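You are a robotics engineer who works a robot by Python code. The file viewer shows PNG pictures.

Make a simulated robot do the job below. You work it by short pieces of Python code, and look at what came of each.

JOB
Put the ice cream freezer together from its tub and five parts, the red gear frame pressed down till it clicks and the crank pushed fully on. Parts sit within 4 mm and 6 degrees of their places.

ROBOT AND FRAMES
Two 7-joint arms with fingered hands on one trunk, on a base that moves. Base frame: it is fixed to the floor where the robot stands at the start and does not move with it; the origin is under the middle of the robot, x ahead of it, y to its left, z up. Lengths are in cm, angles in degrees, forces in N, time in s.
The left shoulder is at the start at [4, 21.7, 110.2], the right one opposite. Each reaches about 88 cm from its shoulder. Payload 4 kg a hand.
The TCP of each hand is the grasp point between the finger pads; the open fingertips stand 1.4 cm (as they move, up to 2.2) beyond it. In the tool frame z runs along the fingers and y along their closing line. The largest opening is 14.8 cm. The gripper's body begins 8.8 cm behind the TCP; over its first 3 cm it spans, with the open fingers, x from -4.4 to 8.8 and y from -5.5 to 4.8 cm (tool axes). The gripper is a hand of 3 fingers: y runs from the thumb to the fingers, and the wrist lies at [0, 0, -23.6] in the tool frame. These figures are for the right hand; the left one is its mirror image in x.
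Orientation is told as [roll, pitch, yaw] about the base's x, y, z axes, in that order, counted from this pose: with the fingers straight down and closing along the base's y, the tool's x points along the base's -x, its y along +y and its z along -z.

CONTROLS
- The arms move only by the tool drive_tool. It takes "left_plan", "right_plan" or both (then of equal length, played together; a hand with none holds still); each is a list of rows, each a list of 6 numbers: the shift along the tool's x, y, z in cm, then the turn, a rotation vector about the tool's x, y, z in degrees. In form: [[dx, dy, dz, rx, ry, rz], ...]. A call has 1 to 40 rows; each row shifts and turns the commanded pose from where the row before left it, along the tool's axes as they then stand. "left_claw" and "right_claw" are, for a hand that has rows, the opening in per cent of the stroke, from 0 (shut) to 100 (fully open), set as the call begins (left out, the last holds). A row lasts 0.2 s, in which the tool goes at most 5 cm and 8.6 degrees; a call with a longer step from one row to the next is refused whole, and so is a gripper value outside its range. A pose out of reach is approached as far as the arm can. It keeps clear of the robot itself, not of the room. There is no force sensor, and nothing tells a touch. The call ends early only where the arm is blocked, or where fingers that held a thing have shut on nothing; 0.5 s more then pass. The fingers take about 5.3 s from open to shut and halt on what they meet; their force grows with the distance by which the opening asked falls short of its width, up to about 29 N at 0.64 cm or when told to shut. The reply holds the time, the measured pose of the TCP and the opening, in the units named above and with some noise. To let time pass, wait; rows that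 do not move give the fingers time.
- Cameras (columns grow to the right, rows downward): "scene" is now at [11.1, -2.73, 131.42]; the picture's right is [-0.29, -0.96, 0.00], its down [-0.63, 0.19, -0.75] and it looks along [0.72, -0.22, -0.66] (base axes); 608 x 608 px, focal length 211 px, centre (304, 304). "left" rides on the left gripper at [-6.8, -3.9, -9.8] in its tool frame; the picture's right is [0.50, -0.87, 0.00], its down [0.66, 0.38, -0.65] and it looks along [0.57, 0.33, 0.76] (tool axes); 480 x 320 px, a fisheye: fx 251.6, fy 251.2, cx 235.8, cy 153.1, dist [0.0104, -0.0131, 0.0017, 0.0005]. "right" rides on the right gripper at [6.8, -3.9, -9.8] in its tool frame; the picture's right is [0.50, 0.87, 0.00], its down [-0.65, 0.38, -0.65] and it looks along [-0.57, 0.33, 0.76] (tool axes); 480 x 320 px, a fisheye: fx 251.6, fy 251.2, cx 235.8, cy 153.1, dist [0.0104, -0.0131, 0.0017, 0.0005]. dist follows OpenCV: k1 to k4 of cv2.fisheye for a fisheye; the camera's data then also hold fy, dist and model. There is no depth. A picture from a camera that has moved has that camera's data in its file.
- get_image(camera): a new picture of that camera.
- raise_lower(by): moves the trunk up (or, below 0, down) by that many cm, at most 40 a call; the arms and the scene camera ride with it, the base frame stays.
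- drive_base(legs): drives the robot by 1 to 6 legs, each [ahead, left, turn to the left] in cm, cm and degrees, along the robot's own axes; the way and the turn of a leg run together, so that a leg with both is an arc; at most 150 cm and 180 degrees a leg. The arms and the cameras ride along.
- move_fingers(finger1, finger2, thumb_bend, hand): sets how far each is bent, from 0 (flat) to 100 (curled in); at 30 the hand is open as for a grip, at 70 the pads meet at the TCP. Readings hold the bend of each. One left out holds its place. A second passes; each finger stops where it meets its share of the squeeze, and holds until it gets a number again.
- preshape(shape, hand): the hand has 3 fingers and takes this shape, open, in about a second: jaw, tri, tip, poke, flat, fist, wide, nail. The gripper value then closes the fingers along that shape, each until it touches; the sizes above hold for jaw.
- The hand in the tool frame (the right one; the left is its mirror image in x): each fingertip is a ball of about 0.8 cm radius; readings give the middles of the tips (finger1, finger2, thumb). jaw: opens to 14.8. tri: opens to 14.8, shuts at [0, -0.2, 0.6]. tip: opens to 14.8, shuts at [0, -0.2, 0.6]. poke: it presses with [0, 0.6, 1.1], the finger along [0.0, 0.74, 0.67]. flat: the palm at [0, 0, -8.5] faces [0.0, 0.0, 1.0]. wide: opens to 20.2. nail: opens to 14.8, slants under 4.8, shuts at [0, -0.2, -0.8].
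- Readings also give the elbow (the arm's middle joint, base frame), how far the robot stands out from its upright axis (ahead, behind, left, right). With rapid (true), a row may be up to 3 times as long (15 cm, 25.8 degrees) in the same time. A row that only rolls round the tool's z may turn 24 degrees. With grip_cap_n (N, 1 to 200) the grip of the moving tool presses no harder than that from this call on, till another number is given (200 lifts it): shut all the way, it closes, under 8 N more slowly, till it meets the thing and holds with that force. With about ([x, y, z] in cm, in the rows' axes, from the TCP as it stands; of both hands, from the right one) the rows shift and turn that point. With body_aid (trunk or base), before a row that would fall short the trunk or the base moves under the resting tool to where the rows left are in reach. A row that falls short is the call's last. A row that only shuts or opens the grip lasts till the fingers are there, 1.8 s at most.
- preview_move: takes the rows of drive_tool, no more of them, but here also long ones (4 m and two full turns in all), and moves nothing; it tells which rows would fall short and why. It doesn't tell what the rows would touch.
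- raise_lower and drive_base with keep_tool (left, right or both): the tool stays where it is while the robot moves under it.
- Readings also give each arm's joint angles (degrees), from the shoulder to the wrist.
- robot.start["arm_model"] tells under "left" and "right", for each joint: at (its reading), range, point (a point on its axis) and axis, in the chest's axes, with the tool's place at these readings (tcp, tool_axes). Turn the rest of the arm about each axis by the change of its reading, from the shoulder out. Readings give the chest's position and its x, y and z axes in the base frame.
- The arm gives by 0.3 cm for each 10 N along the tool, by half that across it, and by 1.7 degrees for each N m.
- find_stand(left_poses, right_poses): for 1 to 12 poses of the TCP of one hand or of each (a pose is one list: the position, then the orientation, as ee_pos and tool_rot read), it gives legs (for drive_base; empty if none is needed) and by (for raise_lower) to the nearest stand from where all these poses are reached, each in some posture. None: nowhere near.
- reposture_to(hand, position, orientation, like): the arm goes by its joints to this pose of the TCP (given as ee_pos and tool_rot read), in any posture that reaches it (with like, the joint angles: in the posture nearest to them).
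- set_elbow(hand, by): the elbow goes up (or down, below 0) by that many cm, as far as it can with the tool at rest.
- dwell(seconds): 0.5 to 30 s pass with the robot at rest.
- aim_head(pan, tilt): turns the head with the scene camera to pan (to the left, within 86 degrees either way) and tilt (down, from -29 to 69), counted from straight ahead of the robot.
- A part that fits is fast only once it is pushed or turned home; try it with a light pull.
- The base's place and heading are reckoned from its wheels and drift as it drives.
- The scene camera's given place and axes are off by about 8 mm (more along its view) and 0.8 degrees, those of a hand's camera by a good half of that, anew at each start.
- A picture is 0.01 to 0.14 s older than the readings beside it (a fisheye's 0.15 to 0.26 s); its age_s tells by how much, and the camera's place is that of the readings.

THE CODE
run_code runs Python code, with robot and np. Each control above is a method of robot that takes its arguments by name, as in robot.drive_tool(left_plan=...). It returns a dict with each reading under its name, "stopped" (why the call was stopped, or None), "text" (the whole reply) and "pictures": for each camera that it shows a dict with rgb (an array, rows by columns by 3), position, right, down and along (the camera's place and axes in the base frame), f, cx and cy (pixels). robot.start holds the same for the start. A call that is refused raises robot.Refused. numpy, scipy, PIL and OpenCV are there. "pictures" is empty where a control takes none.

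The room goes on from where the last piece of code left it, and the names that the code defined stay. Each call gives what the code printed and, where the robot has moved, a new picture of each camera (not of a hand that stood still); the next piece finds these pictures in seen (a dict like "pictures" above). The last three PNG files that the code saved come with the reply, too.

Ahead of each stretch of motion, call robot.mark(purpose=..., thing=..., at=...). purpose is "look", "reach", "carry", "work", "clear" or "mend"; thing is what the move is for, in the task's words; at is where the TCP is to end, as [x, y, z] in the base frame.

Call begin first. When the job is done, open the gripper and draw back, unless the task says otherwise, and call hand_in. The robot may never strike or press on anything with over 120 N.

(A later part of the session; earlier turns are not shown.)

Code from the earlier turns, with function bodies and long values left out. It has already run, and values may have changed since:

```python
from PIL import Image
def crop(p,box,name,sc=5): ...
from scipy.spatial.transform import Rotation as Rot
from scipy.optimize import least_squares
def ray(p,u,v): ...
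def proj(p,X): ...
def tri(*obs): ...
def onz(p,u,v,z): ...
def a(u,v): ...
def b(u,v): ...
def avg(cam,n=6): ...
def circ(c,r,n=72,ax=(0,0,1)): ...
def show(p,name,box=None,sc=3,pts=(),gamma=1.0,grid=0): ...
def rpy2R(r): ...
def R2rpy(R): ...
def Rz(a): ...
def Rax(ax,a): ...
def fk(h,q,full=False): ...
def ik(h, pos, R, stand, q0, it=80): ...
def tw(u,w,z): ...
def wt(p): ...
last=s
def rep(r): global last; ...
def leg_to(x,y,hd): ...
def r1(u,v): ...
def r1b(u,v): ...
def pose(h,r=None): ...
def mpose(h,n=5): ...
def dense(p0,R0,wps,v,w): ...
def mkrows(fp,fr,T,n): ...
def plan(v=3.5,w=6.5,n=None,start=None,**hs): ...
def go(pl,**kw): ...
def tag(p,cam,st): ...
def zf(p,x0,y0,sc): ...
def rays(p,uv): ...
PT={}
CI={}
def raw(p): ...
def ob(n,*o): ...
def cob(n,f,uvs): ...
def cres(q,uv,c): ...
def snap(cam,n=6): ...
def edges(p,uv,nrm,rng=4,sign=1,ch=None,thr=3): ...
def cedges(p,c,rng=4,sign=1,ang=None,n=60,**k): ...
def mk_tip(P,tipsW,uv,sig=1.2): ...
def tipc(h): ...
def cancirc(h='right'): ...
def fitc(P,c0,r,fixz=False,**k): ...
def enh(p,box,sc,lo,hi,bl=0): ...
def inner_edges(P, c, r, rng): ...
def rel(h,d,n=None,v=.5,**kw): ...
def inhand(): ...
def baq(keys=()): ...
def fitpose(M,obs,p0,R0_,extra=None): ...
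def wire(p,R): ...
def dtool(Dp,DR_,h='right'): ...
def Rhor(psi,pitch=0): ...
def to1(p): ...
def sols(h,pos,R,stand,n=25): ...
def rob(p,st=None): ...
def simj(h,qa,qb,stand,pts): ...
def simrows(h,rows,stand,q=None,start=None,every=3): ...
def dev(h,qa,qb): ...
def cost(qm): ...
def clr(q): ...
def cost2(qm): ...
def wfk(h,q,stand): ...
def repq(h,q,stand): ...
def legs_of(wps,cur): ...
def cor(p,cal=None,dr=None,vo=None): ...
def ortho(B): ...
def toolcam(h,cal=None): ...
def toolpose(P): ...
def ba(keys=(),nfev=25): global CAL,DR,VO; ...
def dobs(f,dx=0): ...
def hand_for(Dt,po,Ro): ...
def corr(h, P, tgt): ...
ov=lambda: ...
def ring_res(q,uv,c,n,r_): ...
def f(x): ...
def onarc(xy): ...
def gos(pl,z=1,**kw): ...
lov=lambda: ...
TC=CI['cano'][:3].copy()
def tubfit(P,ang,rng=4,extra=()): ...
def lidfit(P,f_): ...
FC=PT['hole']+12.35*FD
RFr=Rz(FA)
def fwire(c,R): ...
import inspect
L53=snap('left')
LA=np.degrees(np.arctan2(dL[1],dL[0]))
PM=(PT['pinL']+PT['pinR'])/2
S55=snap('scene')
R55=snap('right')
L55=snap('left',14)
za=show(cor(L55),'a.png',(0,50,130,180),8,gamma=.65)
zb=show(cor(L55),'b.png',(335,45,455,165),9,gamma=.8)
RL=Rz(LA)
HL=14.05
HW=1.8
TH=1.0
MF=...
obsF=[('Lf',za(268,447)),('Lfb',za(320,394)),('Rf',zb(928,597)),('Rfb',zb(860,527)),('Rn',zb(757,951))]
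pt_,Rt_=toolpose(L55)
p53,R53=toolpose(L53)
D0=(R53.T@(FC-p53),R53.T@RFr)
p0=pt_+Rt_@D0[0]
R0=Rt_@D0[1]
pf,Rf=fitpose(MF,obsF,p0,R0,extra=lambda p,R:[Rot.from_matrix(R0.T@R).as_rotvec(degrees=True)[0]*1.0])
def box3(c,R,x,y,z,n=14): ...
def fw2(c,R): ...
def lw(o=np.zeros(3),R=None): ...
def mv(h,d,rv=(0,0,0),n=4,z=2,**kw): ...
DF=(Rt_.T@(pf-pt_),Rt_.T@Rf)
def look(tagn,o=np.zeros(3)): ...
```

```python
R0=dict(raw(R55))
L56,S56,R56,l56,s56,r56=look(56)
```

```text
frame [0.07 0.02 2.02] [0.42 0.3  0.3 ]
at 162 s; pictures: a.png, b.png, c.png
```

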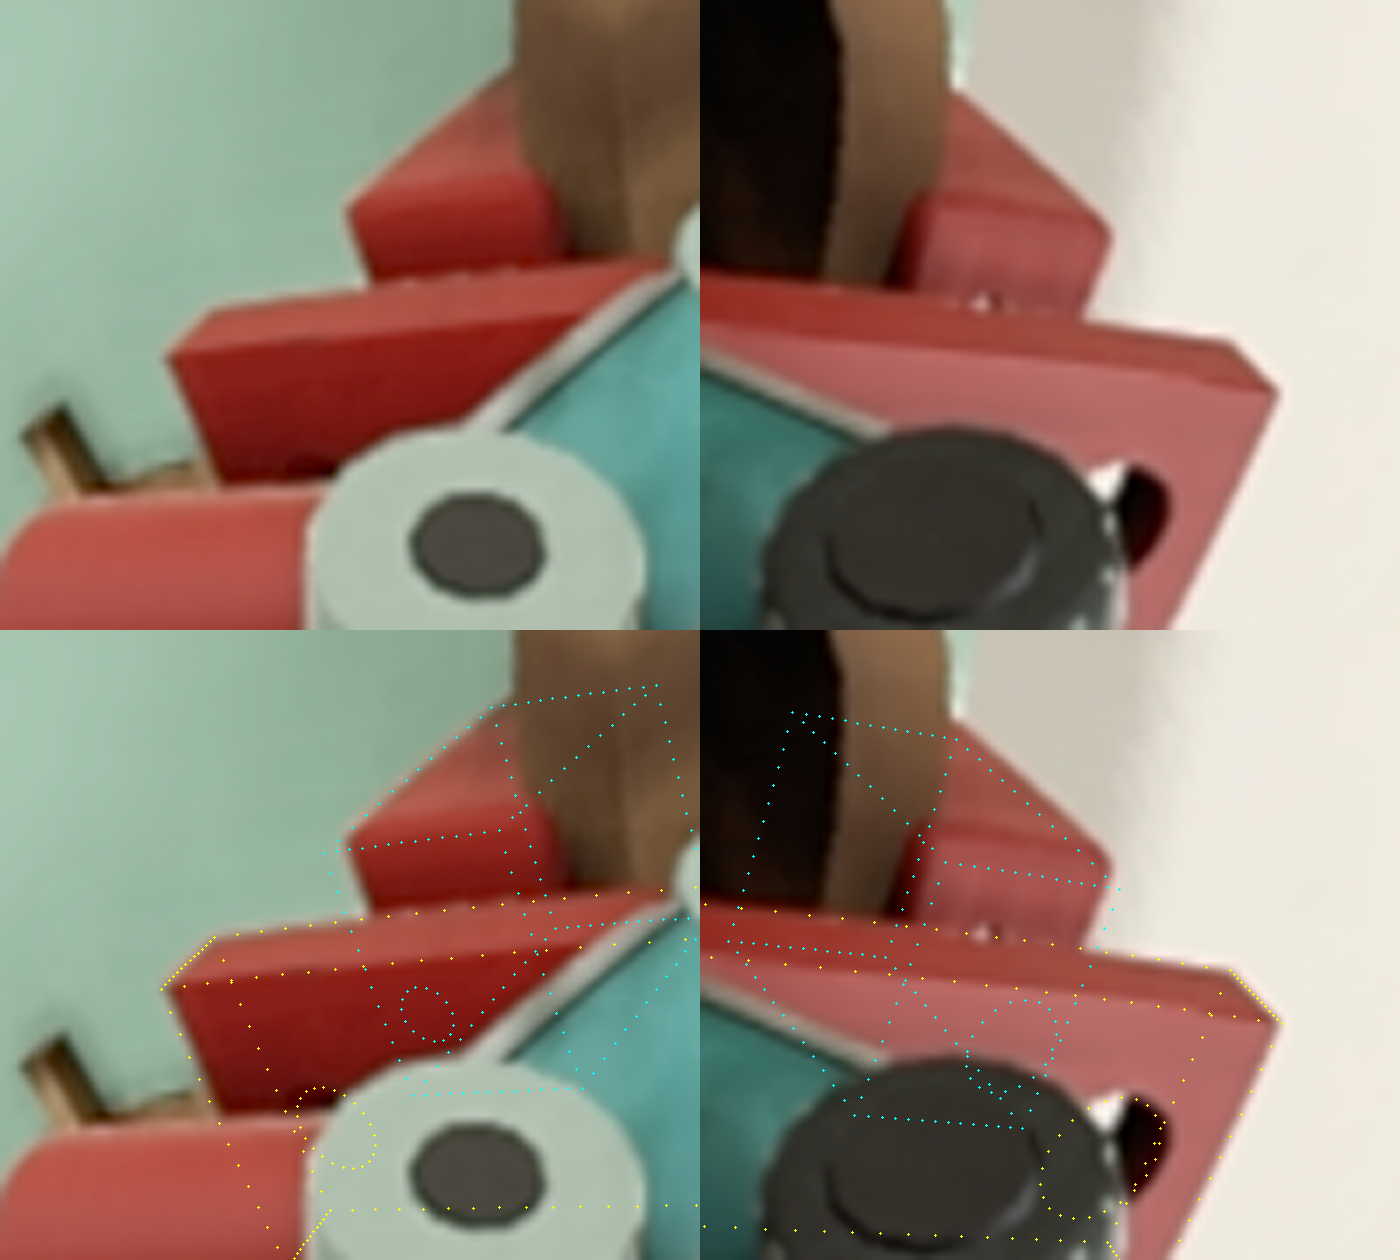

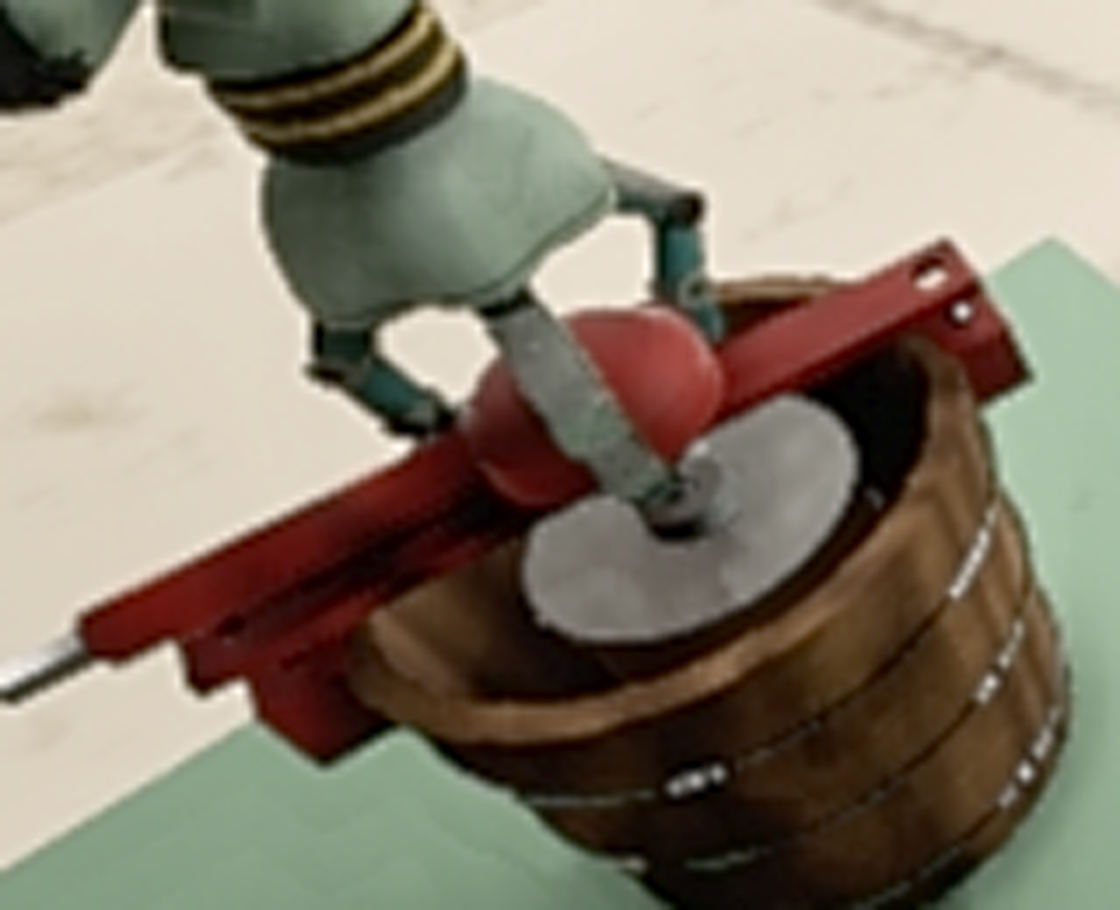

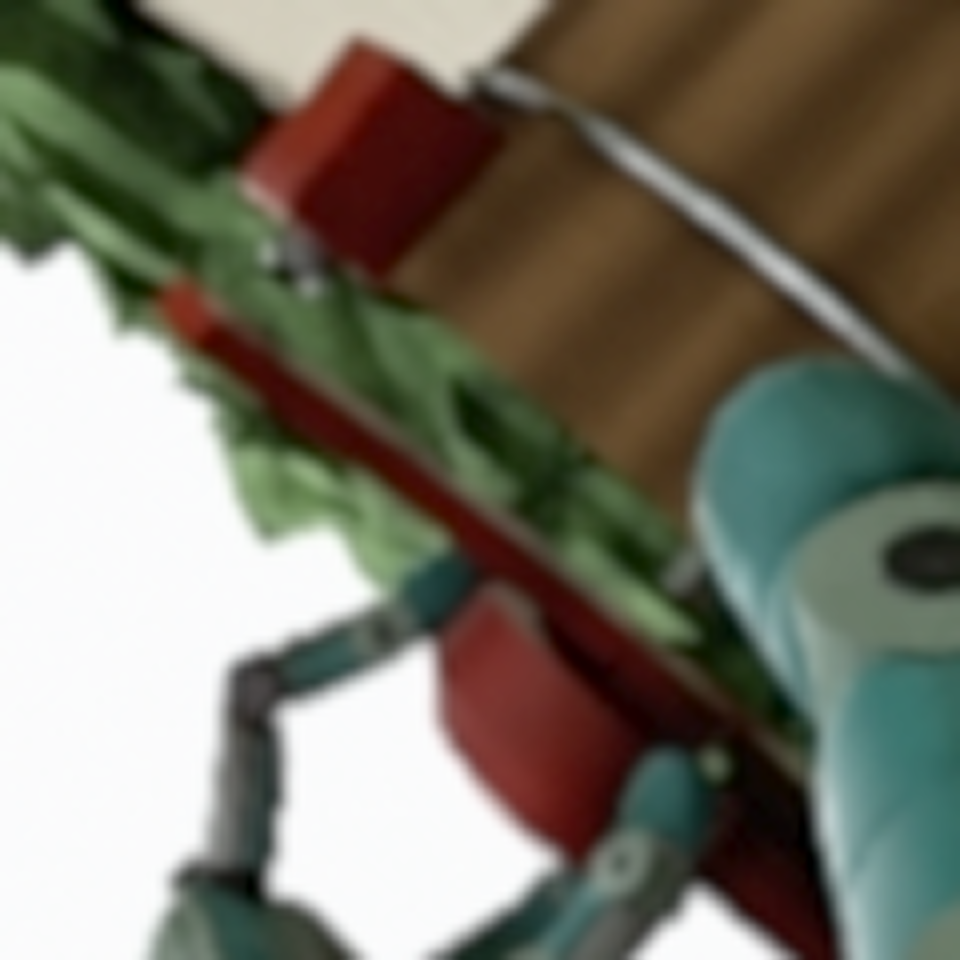

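```python
rep(robot.dwell(seconds=0.5))
L56,S56,R56,l56,s56,r56=look(56)
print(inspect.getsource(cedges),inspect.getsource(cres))
```

```text
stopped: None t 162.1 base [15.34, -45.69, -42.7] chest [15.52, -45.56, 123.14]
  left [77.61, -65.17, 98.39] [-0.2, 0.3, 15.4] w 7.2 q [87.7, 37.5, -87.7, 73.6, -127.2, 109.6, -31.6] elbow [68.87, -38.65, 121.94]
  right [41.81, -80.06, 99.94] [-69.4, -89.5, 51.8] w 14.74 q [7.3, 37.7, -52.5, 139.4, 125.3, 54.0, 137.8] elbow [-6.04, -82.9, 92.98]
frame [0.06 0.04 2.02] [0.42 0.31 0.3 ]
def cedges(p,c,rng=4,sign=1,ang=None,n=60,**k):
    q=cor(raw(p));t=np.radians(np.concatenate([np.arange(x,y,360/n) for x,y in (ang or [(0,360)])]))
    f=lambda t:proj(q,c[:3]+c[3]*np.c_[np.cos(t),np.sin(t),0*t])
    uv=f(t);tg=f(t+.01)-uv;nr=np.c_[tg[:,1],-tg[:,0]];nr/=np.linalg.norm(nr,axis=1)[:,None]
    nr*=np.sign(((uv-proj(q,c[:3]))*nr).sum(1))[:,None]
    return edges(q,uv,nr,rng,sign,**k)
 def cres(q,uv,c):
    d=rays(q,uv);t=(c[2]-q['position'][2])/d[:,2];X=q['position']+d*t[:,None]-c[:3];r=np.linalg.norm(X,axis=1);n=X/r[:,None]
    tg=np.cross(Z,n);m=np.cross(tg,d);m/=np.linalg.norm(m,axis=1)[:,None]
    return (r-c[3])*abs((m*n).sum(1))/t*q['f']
at 162 s; pictures: scene, a.png, b.png, c.png
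```

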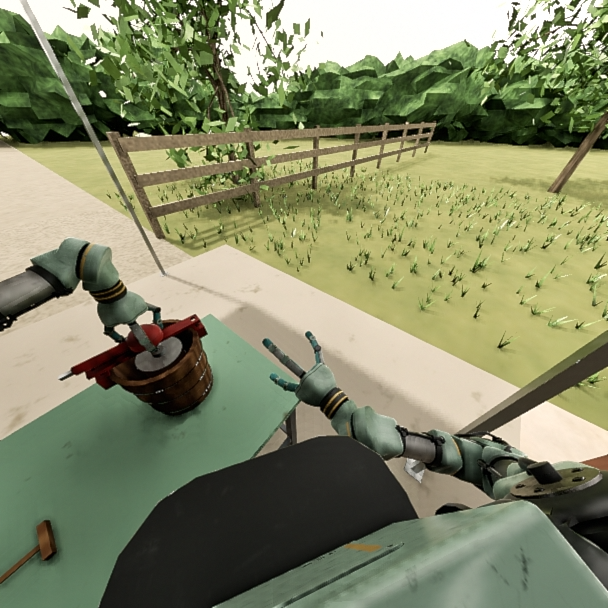

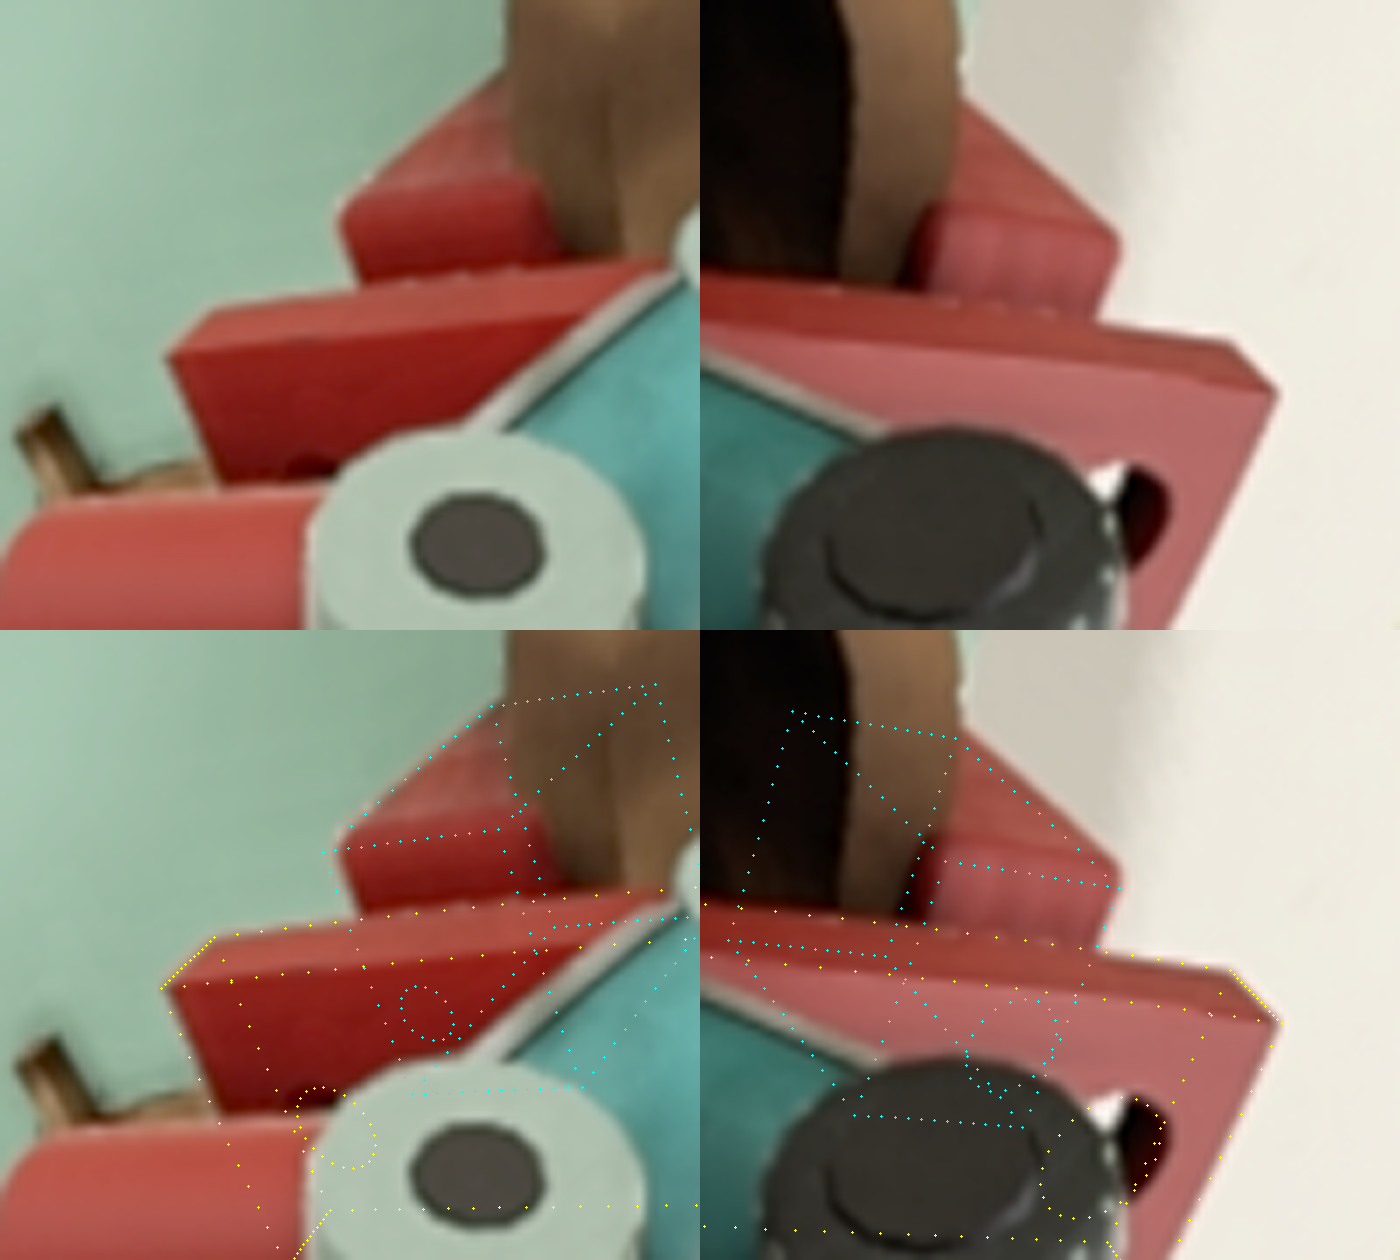

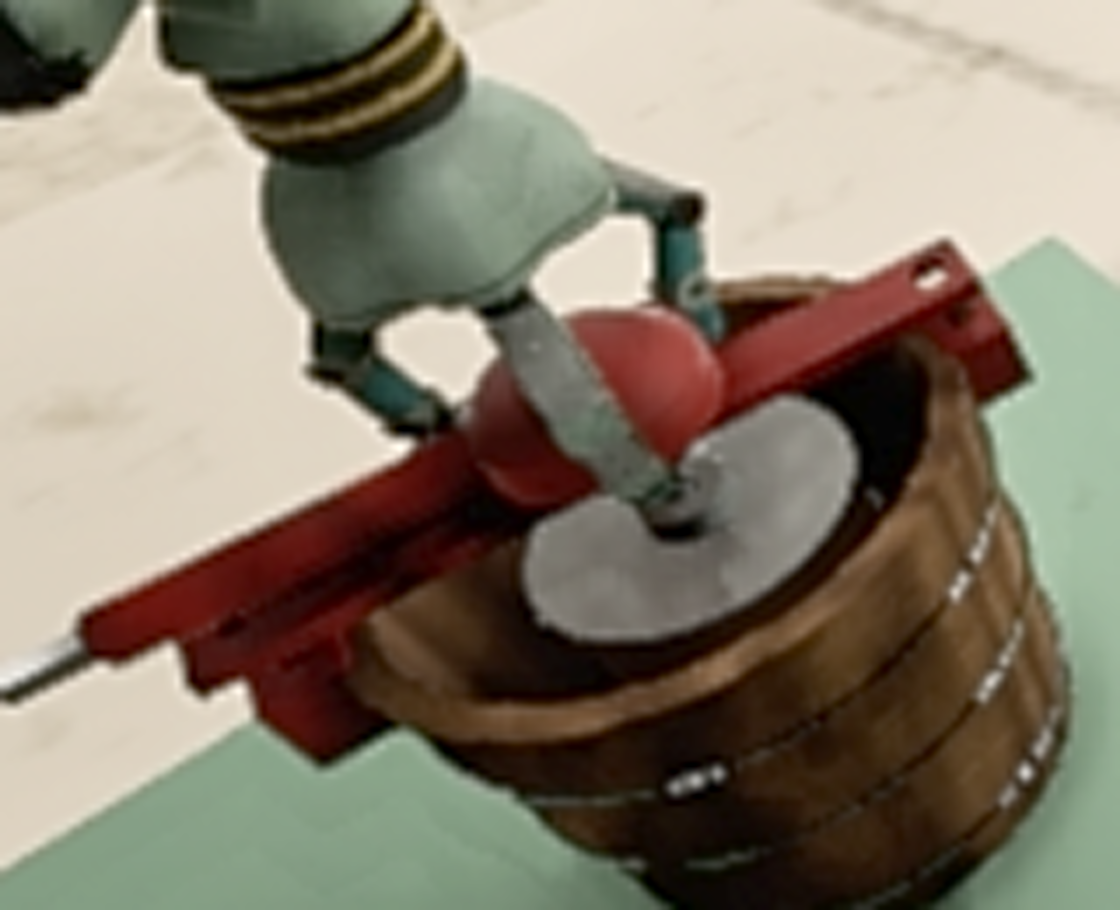

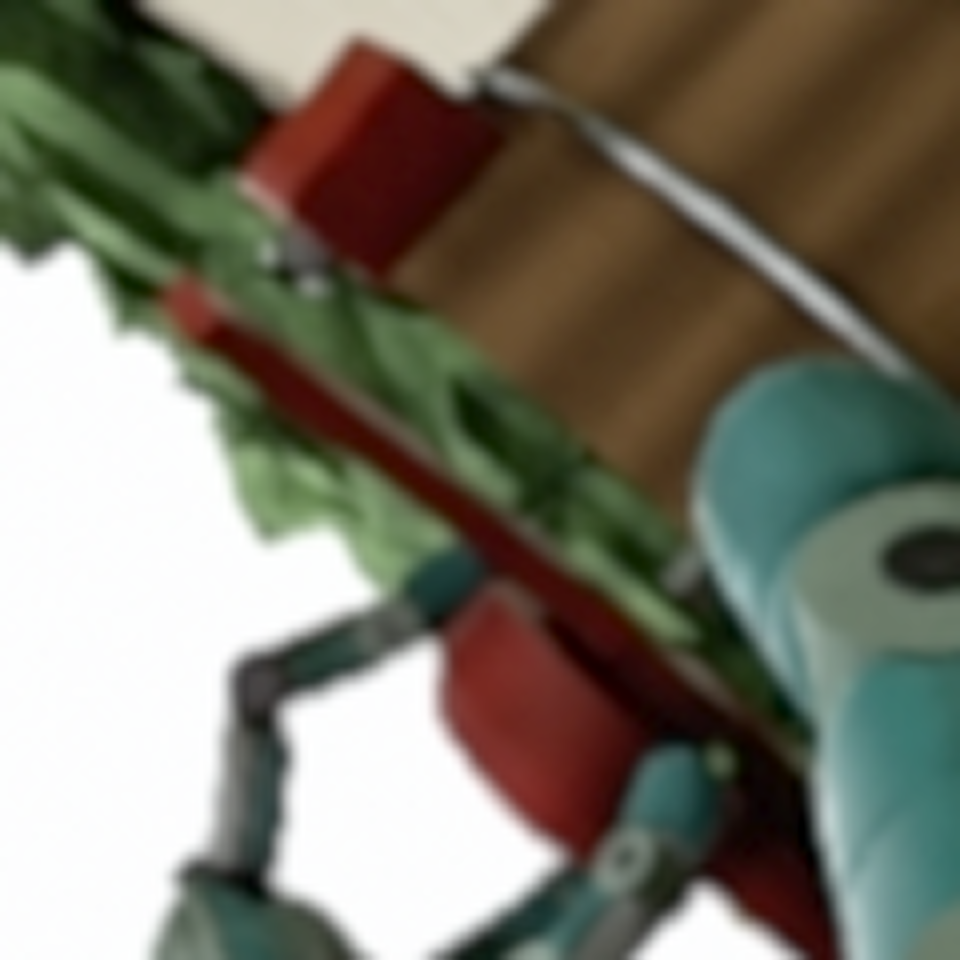

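```python
def lugfit(oL,oR):
    def f(x):
        R=Rz(LA+x[3]);c=PM+RL@x[:3]
        return np.concatenate([proj(o[0],c+R@m)[0]-o[1:] for o,m in ((oL,[13.8,-1.66,-.92]),(oR,[-13.8,-1.66,-.92]))])
    x=least_squares(f,np.zeros(4)).x;print('tub in view',x);return x
lugfit(za(570,220),zb(560,275));lugfit(l56(337,215),l56(1122,242))
for P in (L55,L56):
    x,e=tubfit(P,[(LA-50,LA-18),(LA-180+18,LA-180+50),(LA+180-45,LA+180-28)],rng=4);print(RL.T@x)
    show(cor(P),'a.png',None,2.5,gamma=.8,pts=[circ(CI['rimo'][:3]+x,11.37,150),np.array([onz(cor(P),u,v,93.46) for u,v in e])])
```

```text
tub in view [-0.02  0.    0.    0.46]
tub in view [-0.11 -0.08 -0.1   0.3 ]
tub offset [ 0.07 -0.07 -0.07] 18 0.45
[-0.05 -0.08 -0.07]
tub offset [ 0.1  -0.17 -0.18] 20 0.33
[-0.14 -0.15 -0.18]
at 162 s; pictures: a.png
```

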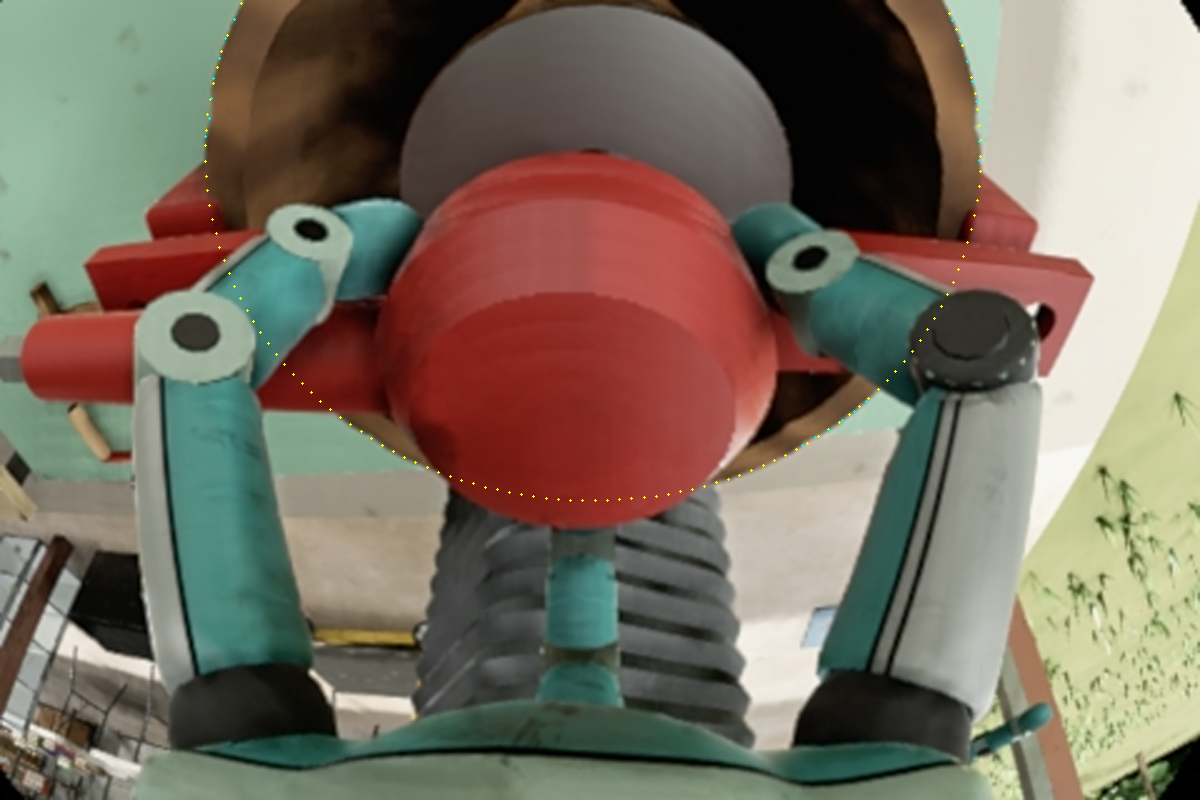

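```python
p,R=pose('left');R2=Rot.from_rotvec(np.radians(RL@[-.2,-.2,0])).as_matrix()@R
go(plan(n=4,left=[(p+RL@[-.14,-.12,-.4],R2),(p+RL@[-.14,-.12,-1.0],R2)]));rep(robot.dwell(seconds=0.5))
L57,S57,R57,l57,s57,r57=look(57)
ANG=[(LA-50,LA-18),(LA-180+18,LA-180+50),(LA+180-45,LA+180-28)]
print(RL.T@tubfit(L57,ANG,rng=4)[0])
```

```text
stopped: None t 163.3 base [15.34, -45.69, -42.7] chest [15.52, -45.56, 123.14]
  left [77.62, -65.36, 97.53] [-0.3, 0.0, 15.1] w 7.2 q [86.7, 37.2, -87.7, 73.5, -127.6, 108.5, -30.9] elbow [68.87, -38.55, 121.18]
  right [41.81, -80.06, 99.94] [-69.4, -89.5, 51.7] w 14.74 q [7.3, 37.7, -52.5, 139.4, 125.3, 54.0, 137.8] elbow [-6.04, -82.9, 92.98]
stopped: None t 163.8 base [15.34, -45.69, -42.7] chest [15.52, -45.56, 123.14]
  left [77.61, -65.35, 97.52] [-0.3, 0.0, 15.2] w 7.2 q [86.7, 37.3, -87.7, 73.5, -127.6, 108.5, -30.8] elbow [68.87, -38.55, 121.18]
  right [41.8, -80.06, 99.94] [-69.4, -89.5, 51.7] w 14.74 q [7.3, 37.7, -52.5, 139.4, 125.3, 54.0, 137.8] elbow [-6.04, -82.9, 92.98]
frame [0.   0.22 1.25] [0.23 0.19 0.32]
tub offset [-0.09 -0.05  0.02] 20 0.39
[-0.07  0.08  0.02]
at 164 s; pictures: scene, left, a.png, b.png, c.png
```

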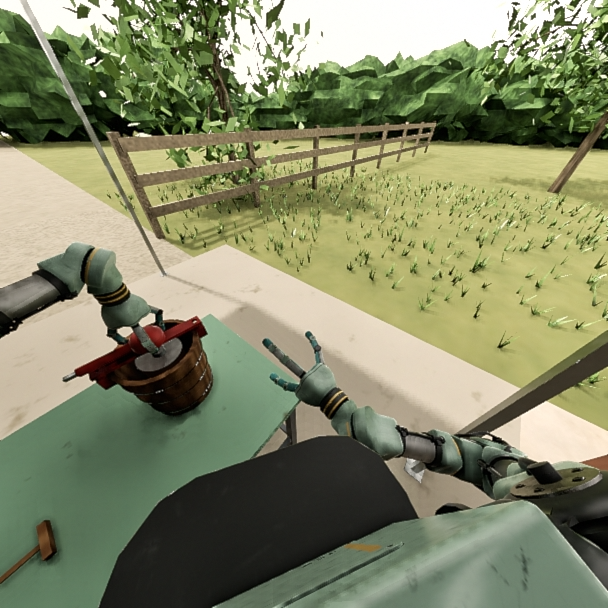

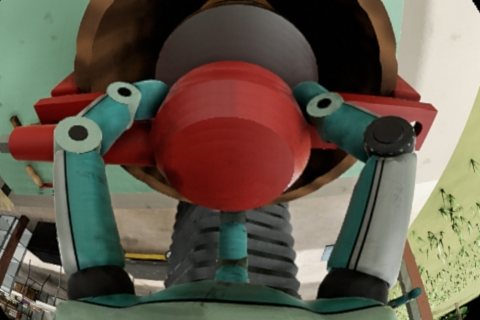

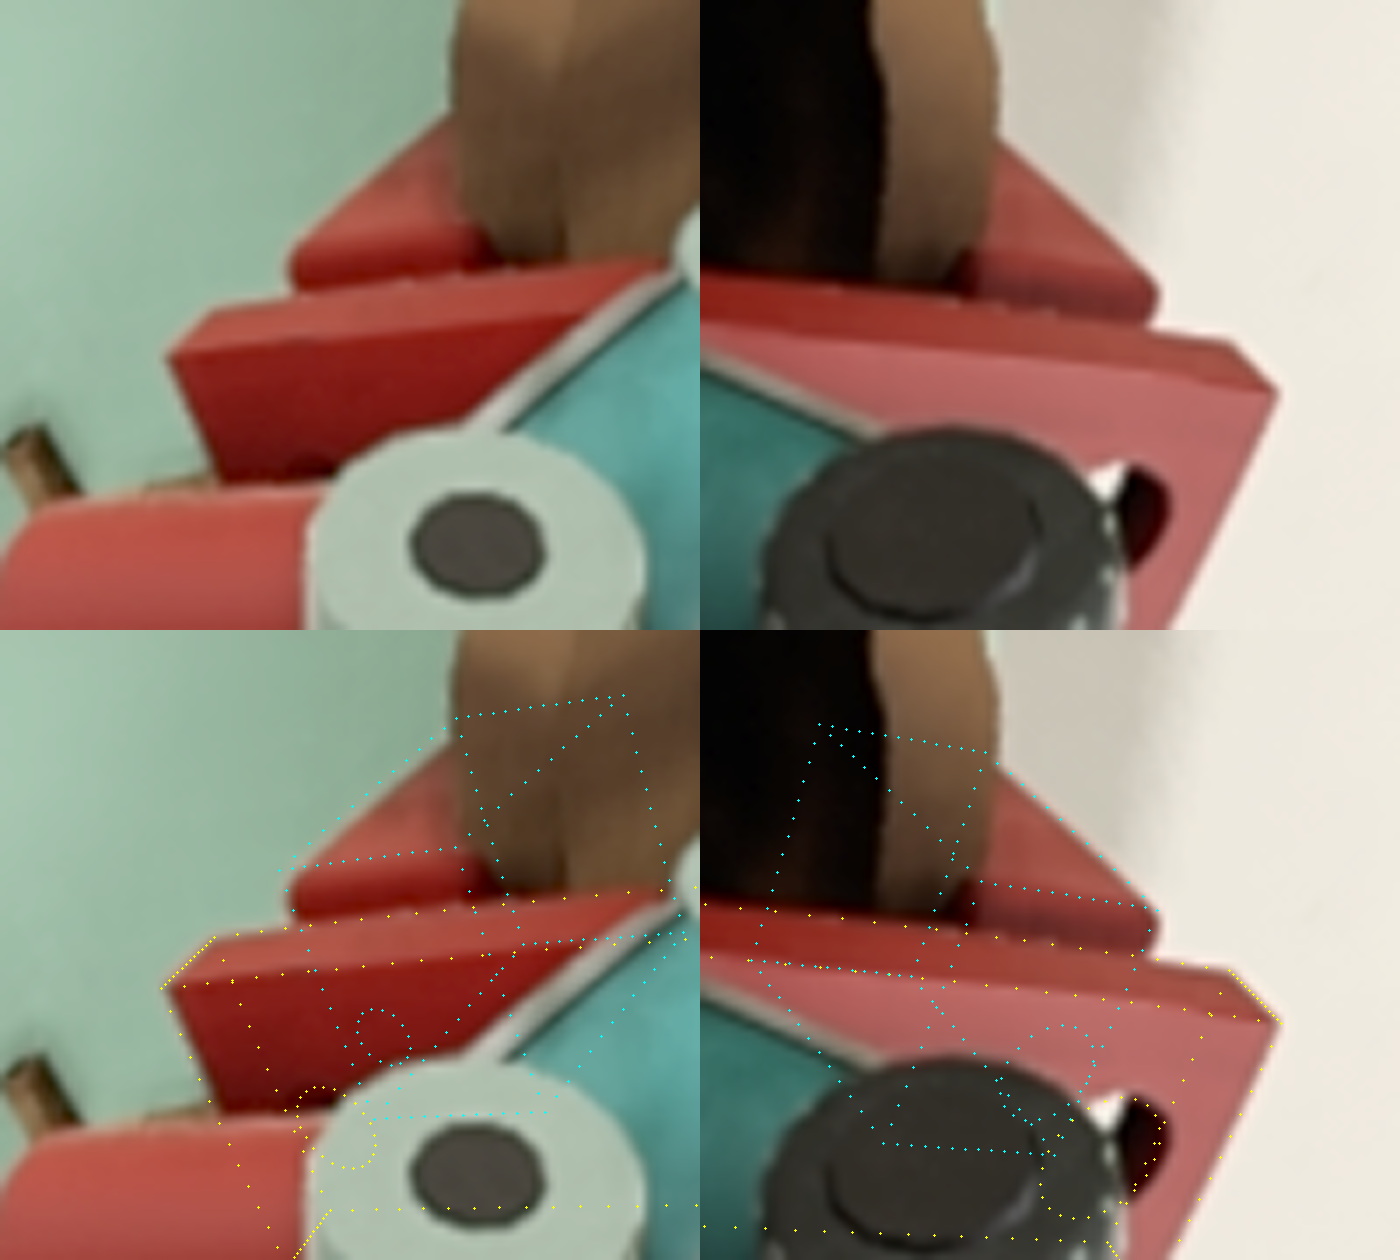

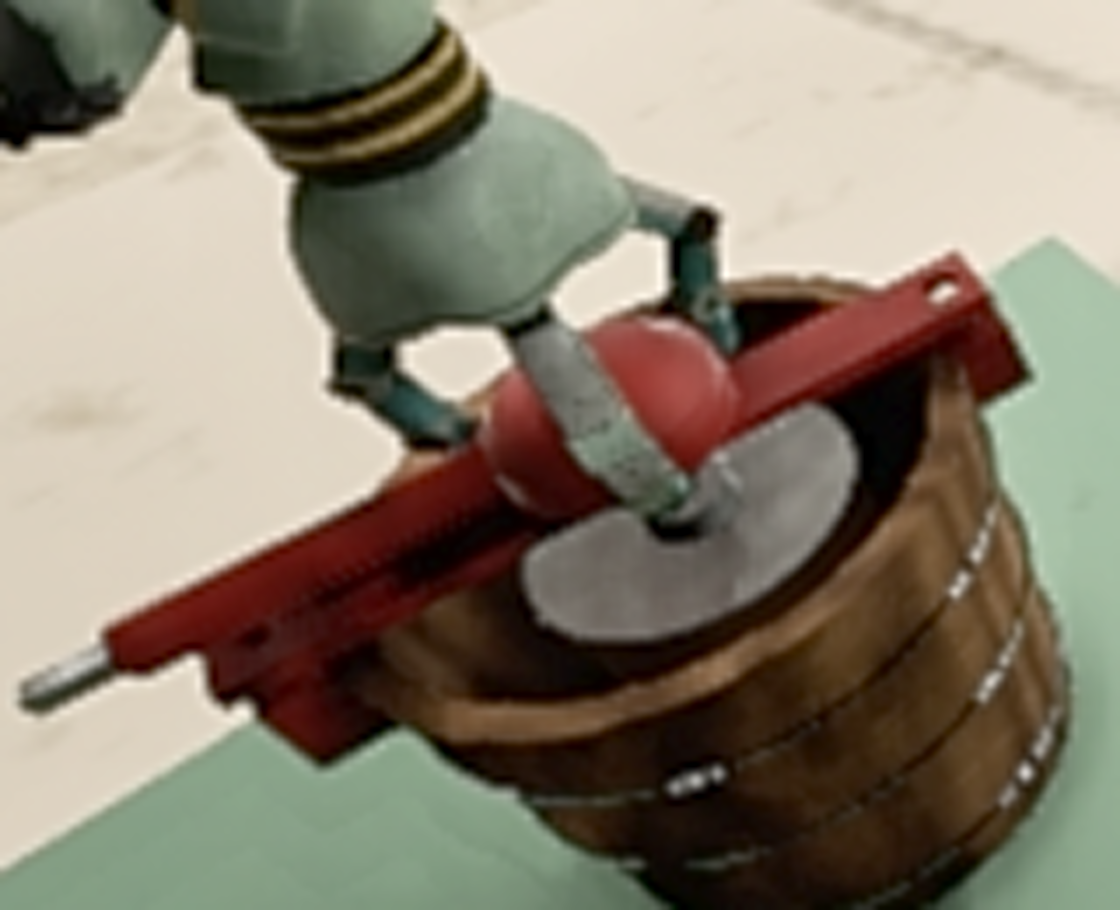

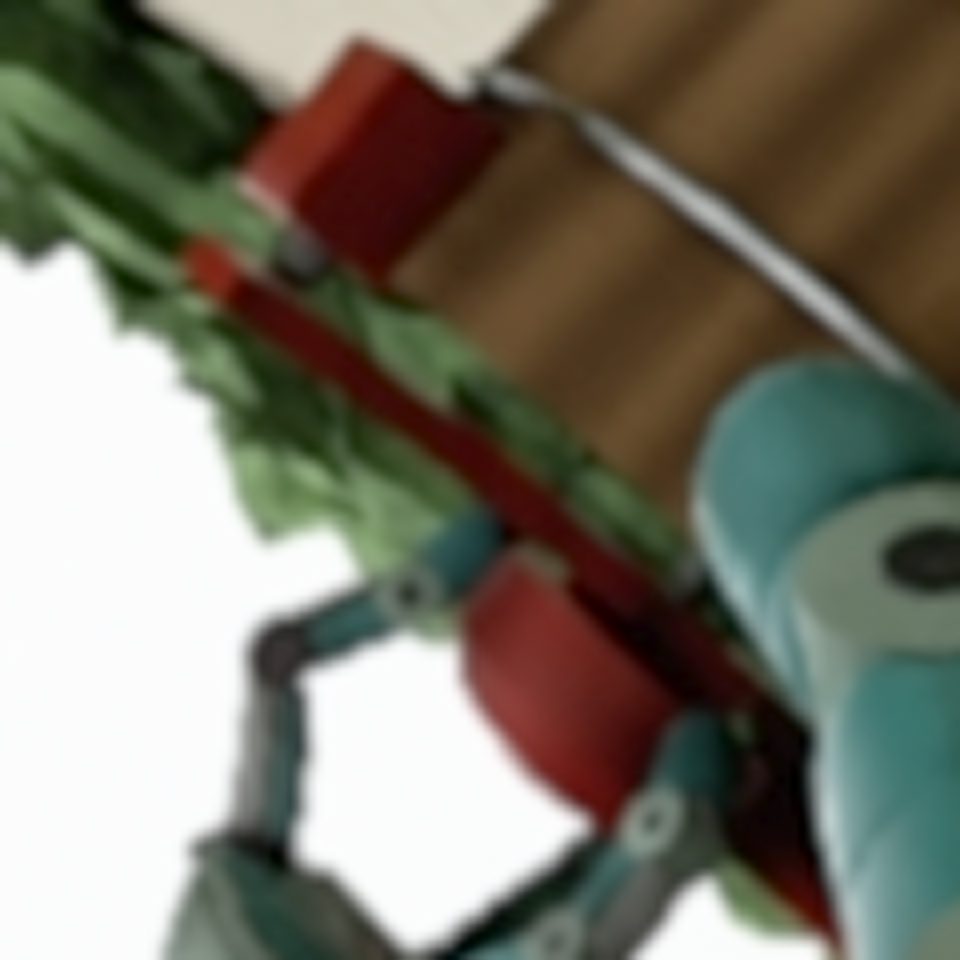

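```python
x=lugfit(l57(287,258),l57(1162,290))
p,R=pose('left')
go(plan(n=5,left=[(p+RL@[-.06,-.08,-.2],R),(p+RL@[-.06,-.08,-1.15],R)]));rep(robot.dwell(seconds=0.5))
L58,S58,R58,l58,s58,r58=look(58)
print(RL.T@tubfit(L58,ANG,rng=4)[0],last['left_fingertips'])
```

```text
tub in view [-0.08  0.13  0.11  0.23]
stopped: None t 165.1 base [15.34, -45.69, -42.7] chest [15.5, -45.58, 123.05]
  left [77.6, -65.59, 96.39] [0.0, -0.2, 15.1] w 7.2 q [85.7, 36.8, -87.7, 72.9, -127.8, 107.5, -30.6] elbow [68.89, -38.56, 120.94]
  right [41.75, -80.08, 99.95] [-71.8, -89.7, 54.2] w 14.74 q [7.3, 37.7, -52.5, 139.3, 125.3, 54.0, 137.8] elbow [-6.04, -82.9, 92.98]
stopped: None t 165.6 base [15.34, -45.69, -42.7] chest [15.5, -45.59, 123.04]
  left [77.6, -65.58, 96.39] [0.0, -0.2, 15.1] w 7.2 q [85.8, 36.8, -87.8, 72.9, -127.8, 107.6, -30.5] elbow [68.89, -38.56, 120.94]
  right [41.76, -80.09, 99.93] [-70.7, -89.7, 53.1] w 14.74 q [7.3, 37.7, -52.5, 139.3, 125.4, 54.0, 137.8] elbow [-6.04, -82.9, 92.98]
frame [-0.1   0.15  0.15] [ 0.08 -0.12  0.24]
tub offset [-0.02  0.01 -0.13] 22 0.36
[ 0.    0.02 -0.13] [[-3.89, 2.18, 0.59], [3.82, 2.11, 0.63], [-0.05, -4.31, 0.45]]
at 166 s; pictures: scene, left, a.png, b.png, c.png
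```

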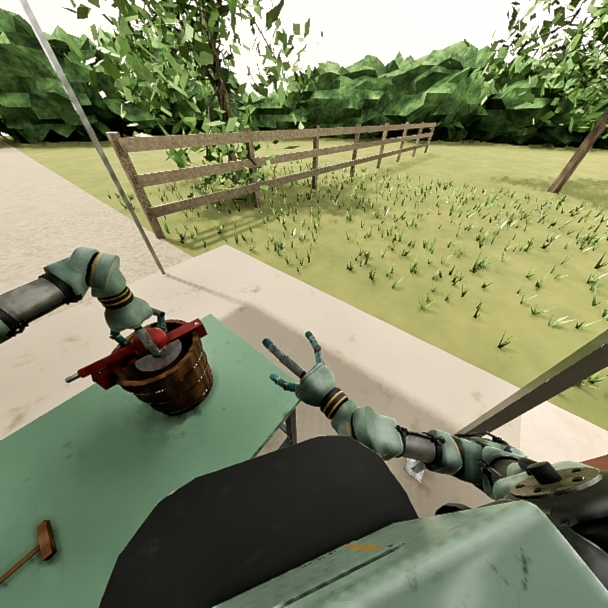

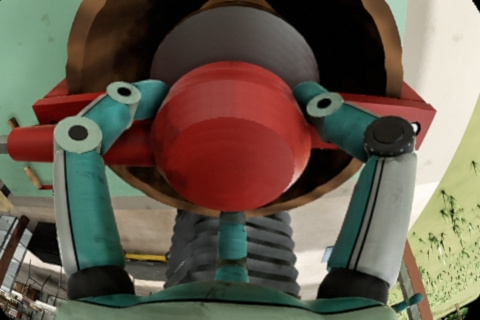

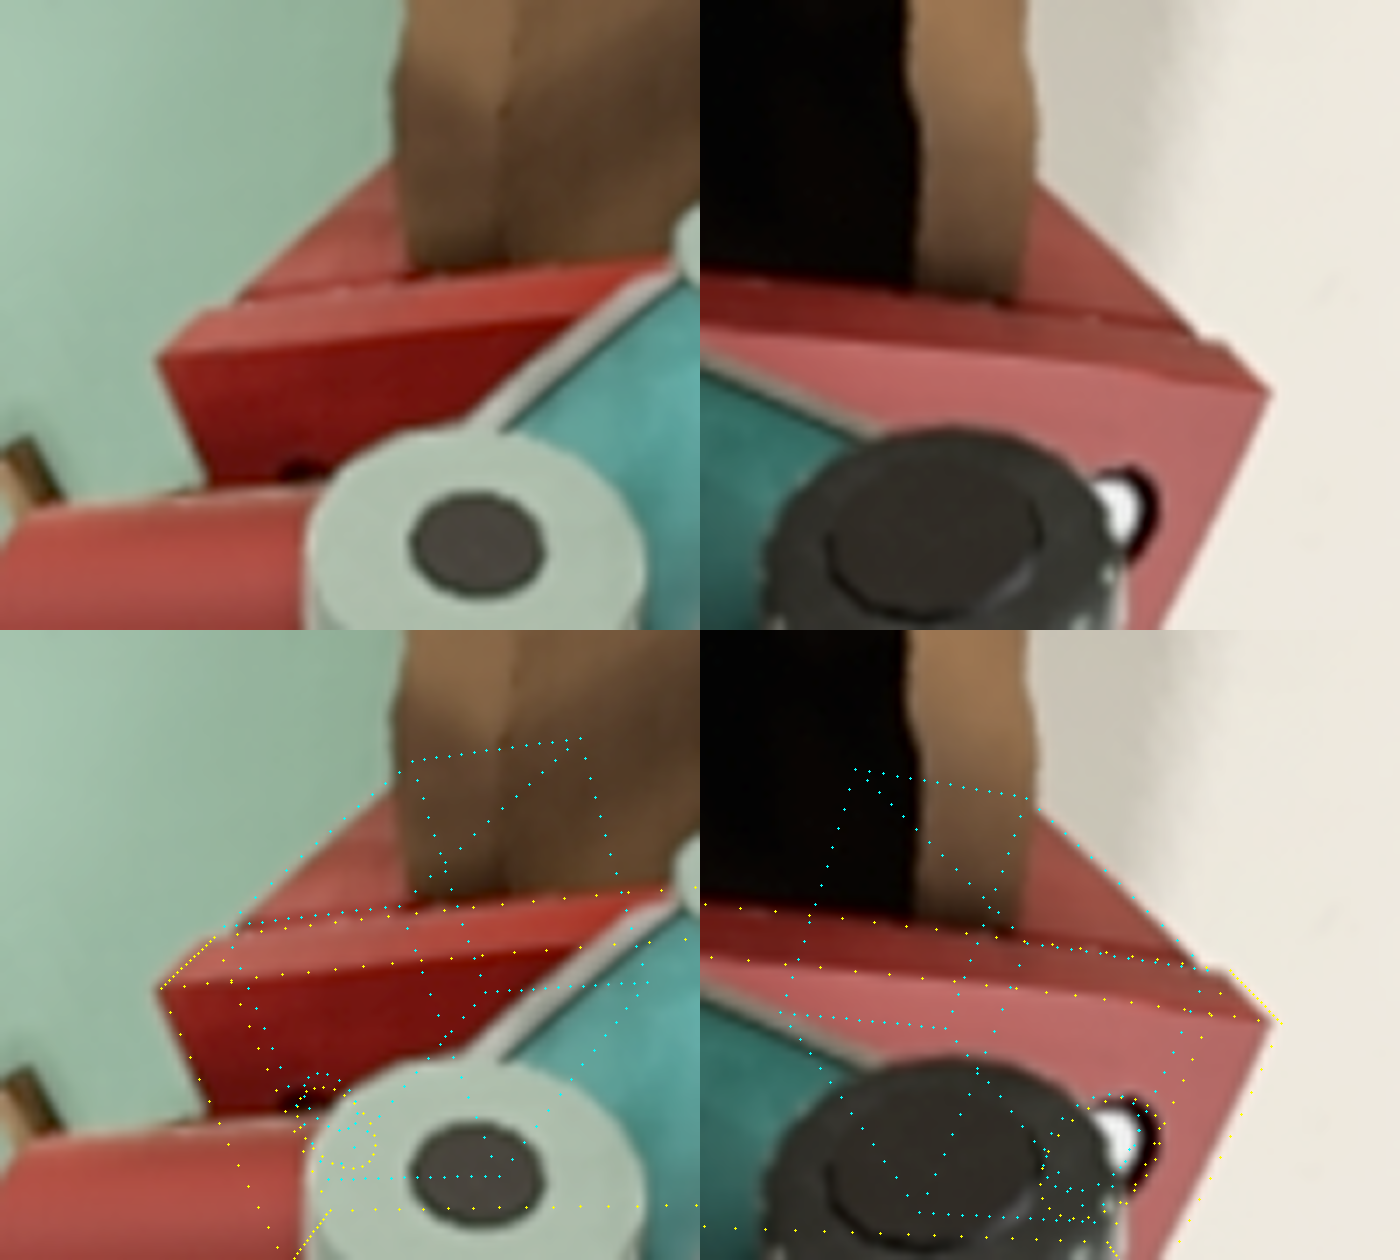

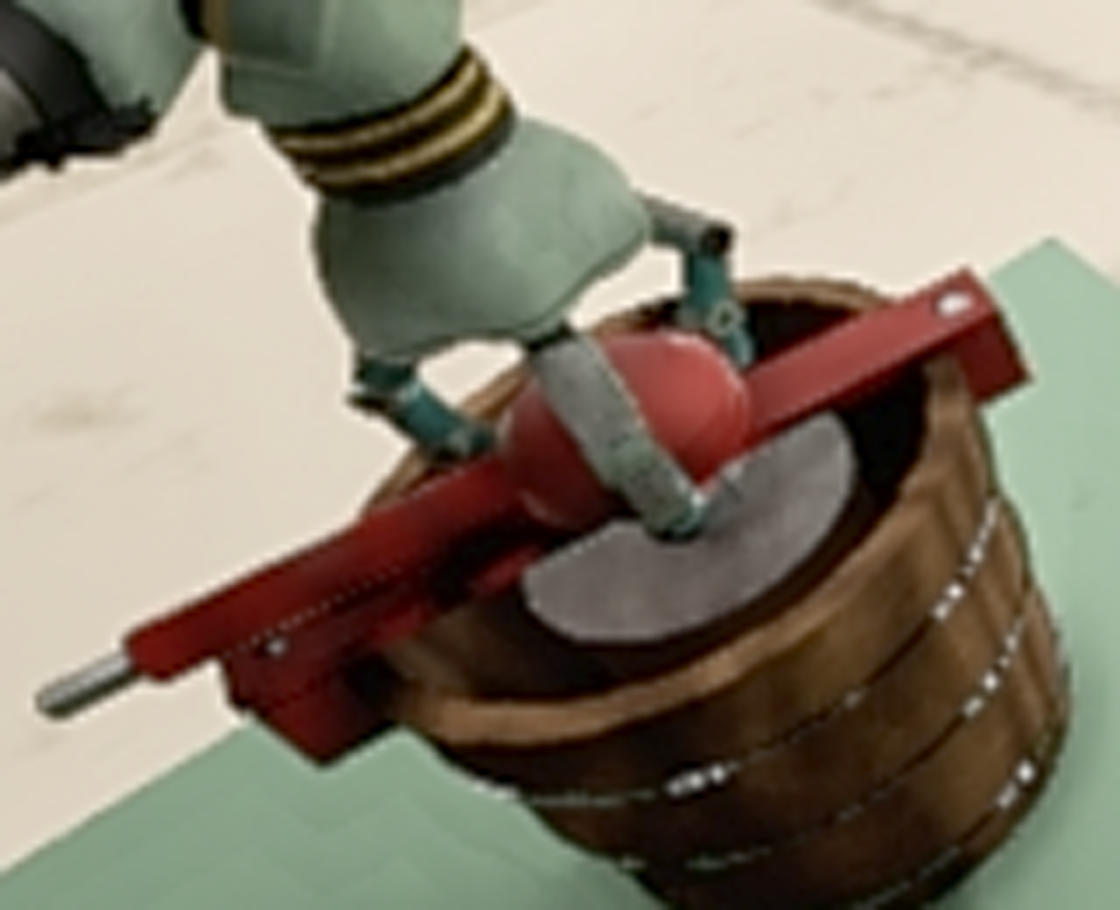

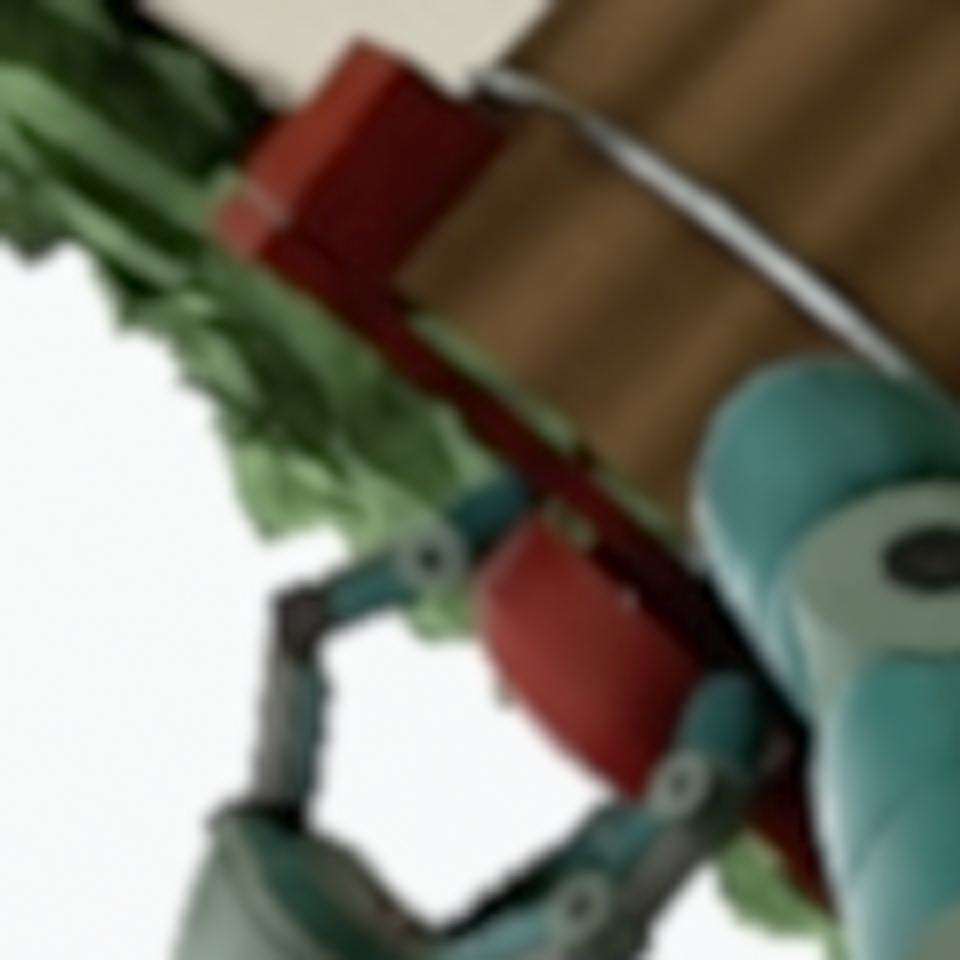

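```python
robot.mark(purpose='work',thing='gear frame',at=[77.6,-65.56,96.0])
p,R=pose('left')
go(plan(n=4,left=[(p+RL@[.05,-.03,-.9],R)]));rep(robot.dwell(seconds=0.5))
L59,S59,R59,l59,s59,r59=look(59)
print(RL.T@tubfit(L59,ANG,rng=4)[0],last['left_fingertips'])
```

```text
stopped: None t 166.7 base [15.34, -45.69, -42.7] chest [15.43, -45.44, 123.14]
  left [77.62, -65.6, 96.34] [-0.1, -0.3, 15.1] w 7.2 q [85.4, 36.7, -87.7, 72.5, -127.8, 107.1, -30.5] elbow [68.99, -38.98, 120.93]
  right [41.65, -80.1, 99.81] [-77.7, -89.5, 60.2] w 14.74 q [7.4, 37.7, -52.5, 139.2, 125.4, 53.9, 137.9] elbow [-6.04, -82.9, 92.98]
stopped: None t 167.2 base [15.34, -45.69, -42.7] chest [15.42, -45.43, 123.14]
  left [77.63, -65.6, 96.34] [-0.2, -0.3, 15.2] w 7.2 q [85.4, 36.6, -87.7, 72.5, -127.7, 107.1, -30.6] elbow [68.99, -38.98, 120.93]
  right [41.66, -80.1, 99.81] [-77.9, -89.6, 60.4] w 14.74 q [7.4, 37.7, -52.5, 139.2, 125.4, 53.9, 137.9] elbow [-6.04, -82.9, 92.98]
frame [-0.19 -0.02 -0.03] [ 0.12 -0.08  0.33]
tub offset [ 0.14 -0.06 -0.14] 21 0.24
[-0.02 -0.15 -0.14] [[-3.84, 2.23, 0.5], [3.88, 2.22, 0.61], [-0.05, -4.31, 0.45]]
at 167 s; pictures: scene, right, a.png, b.png, c.png
```

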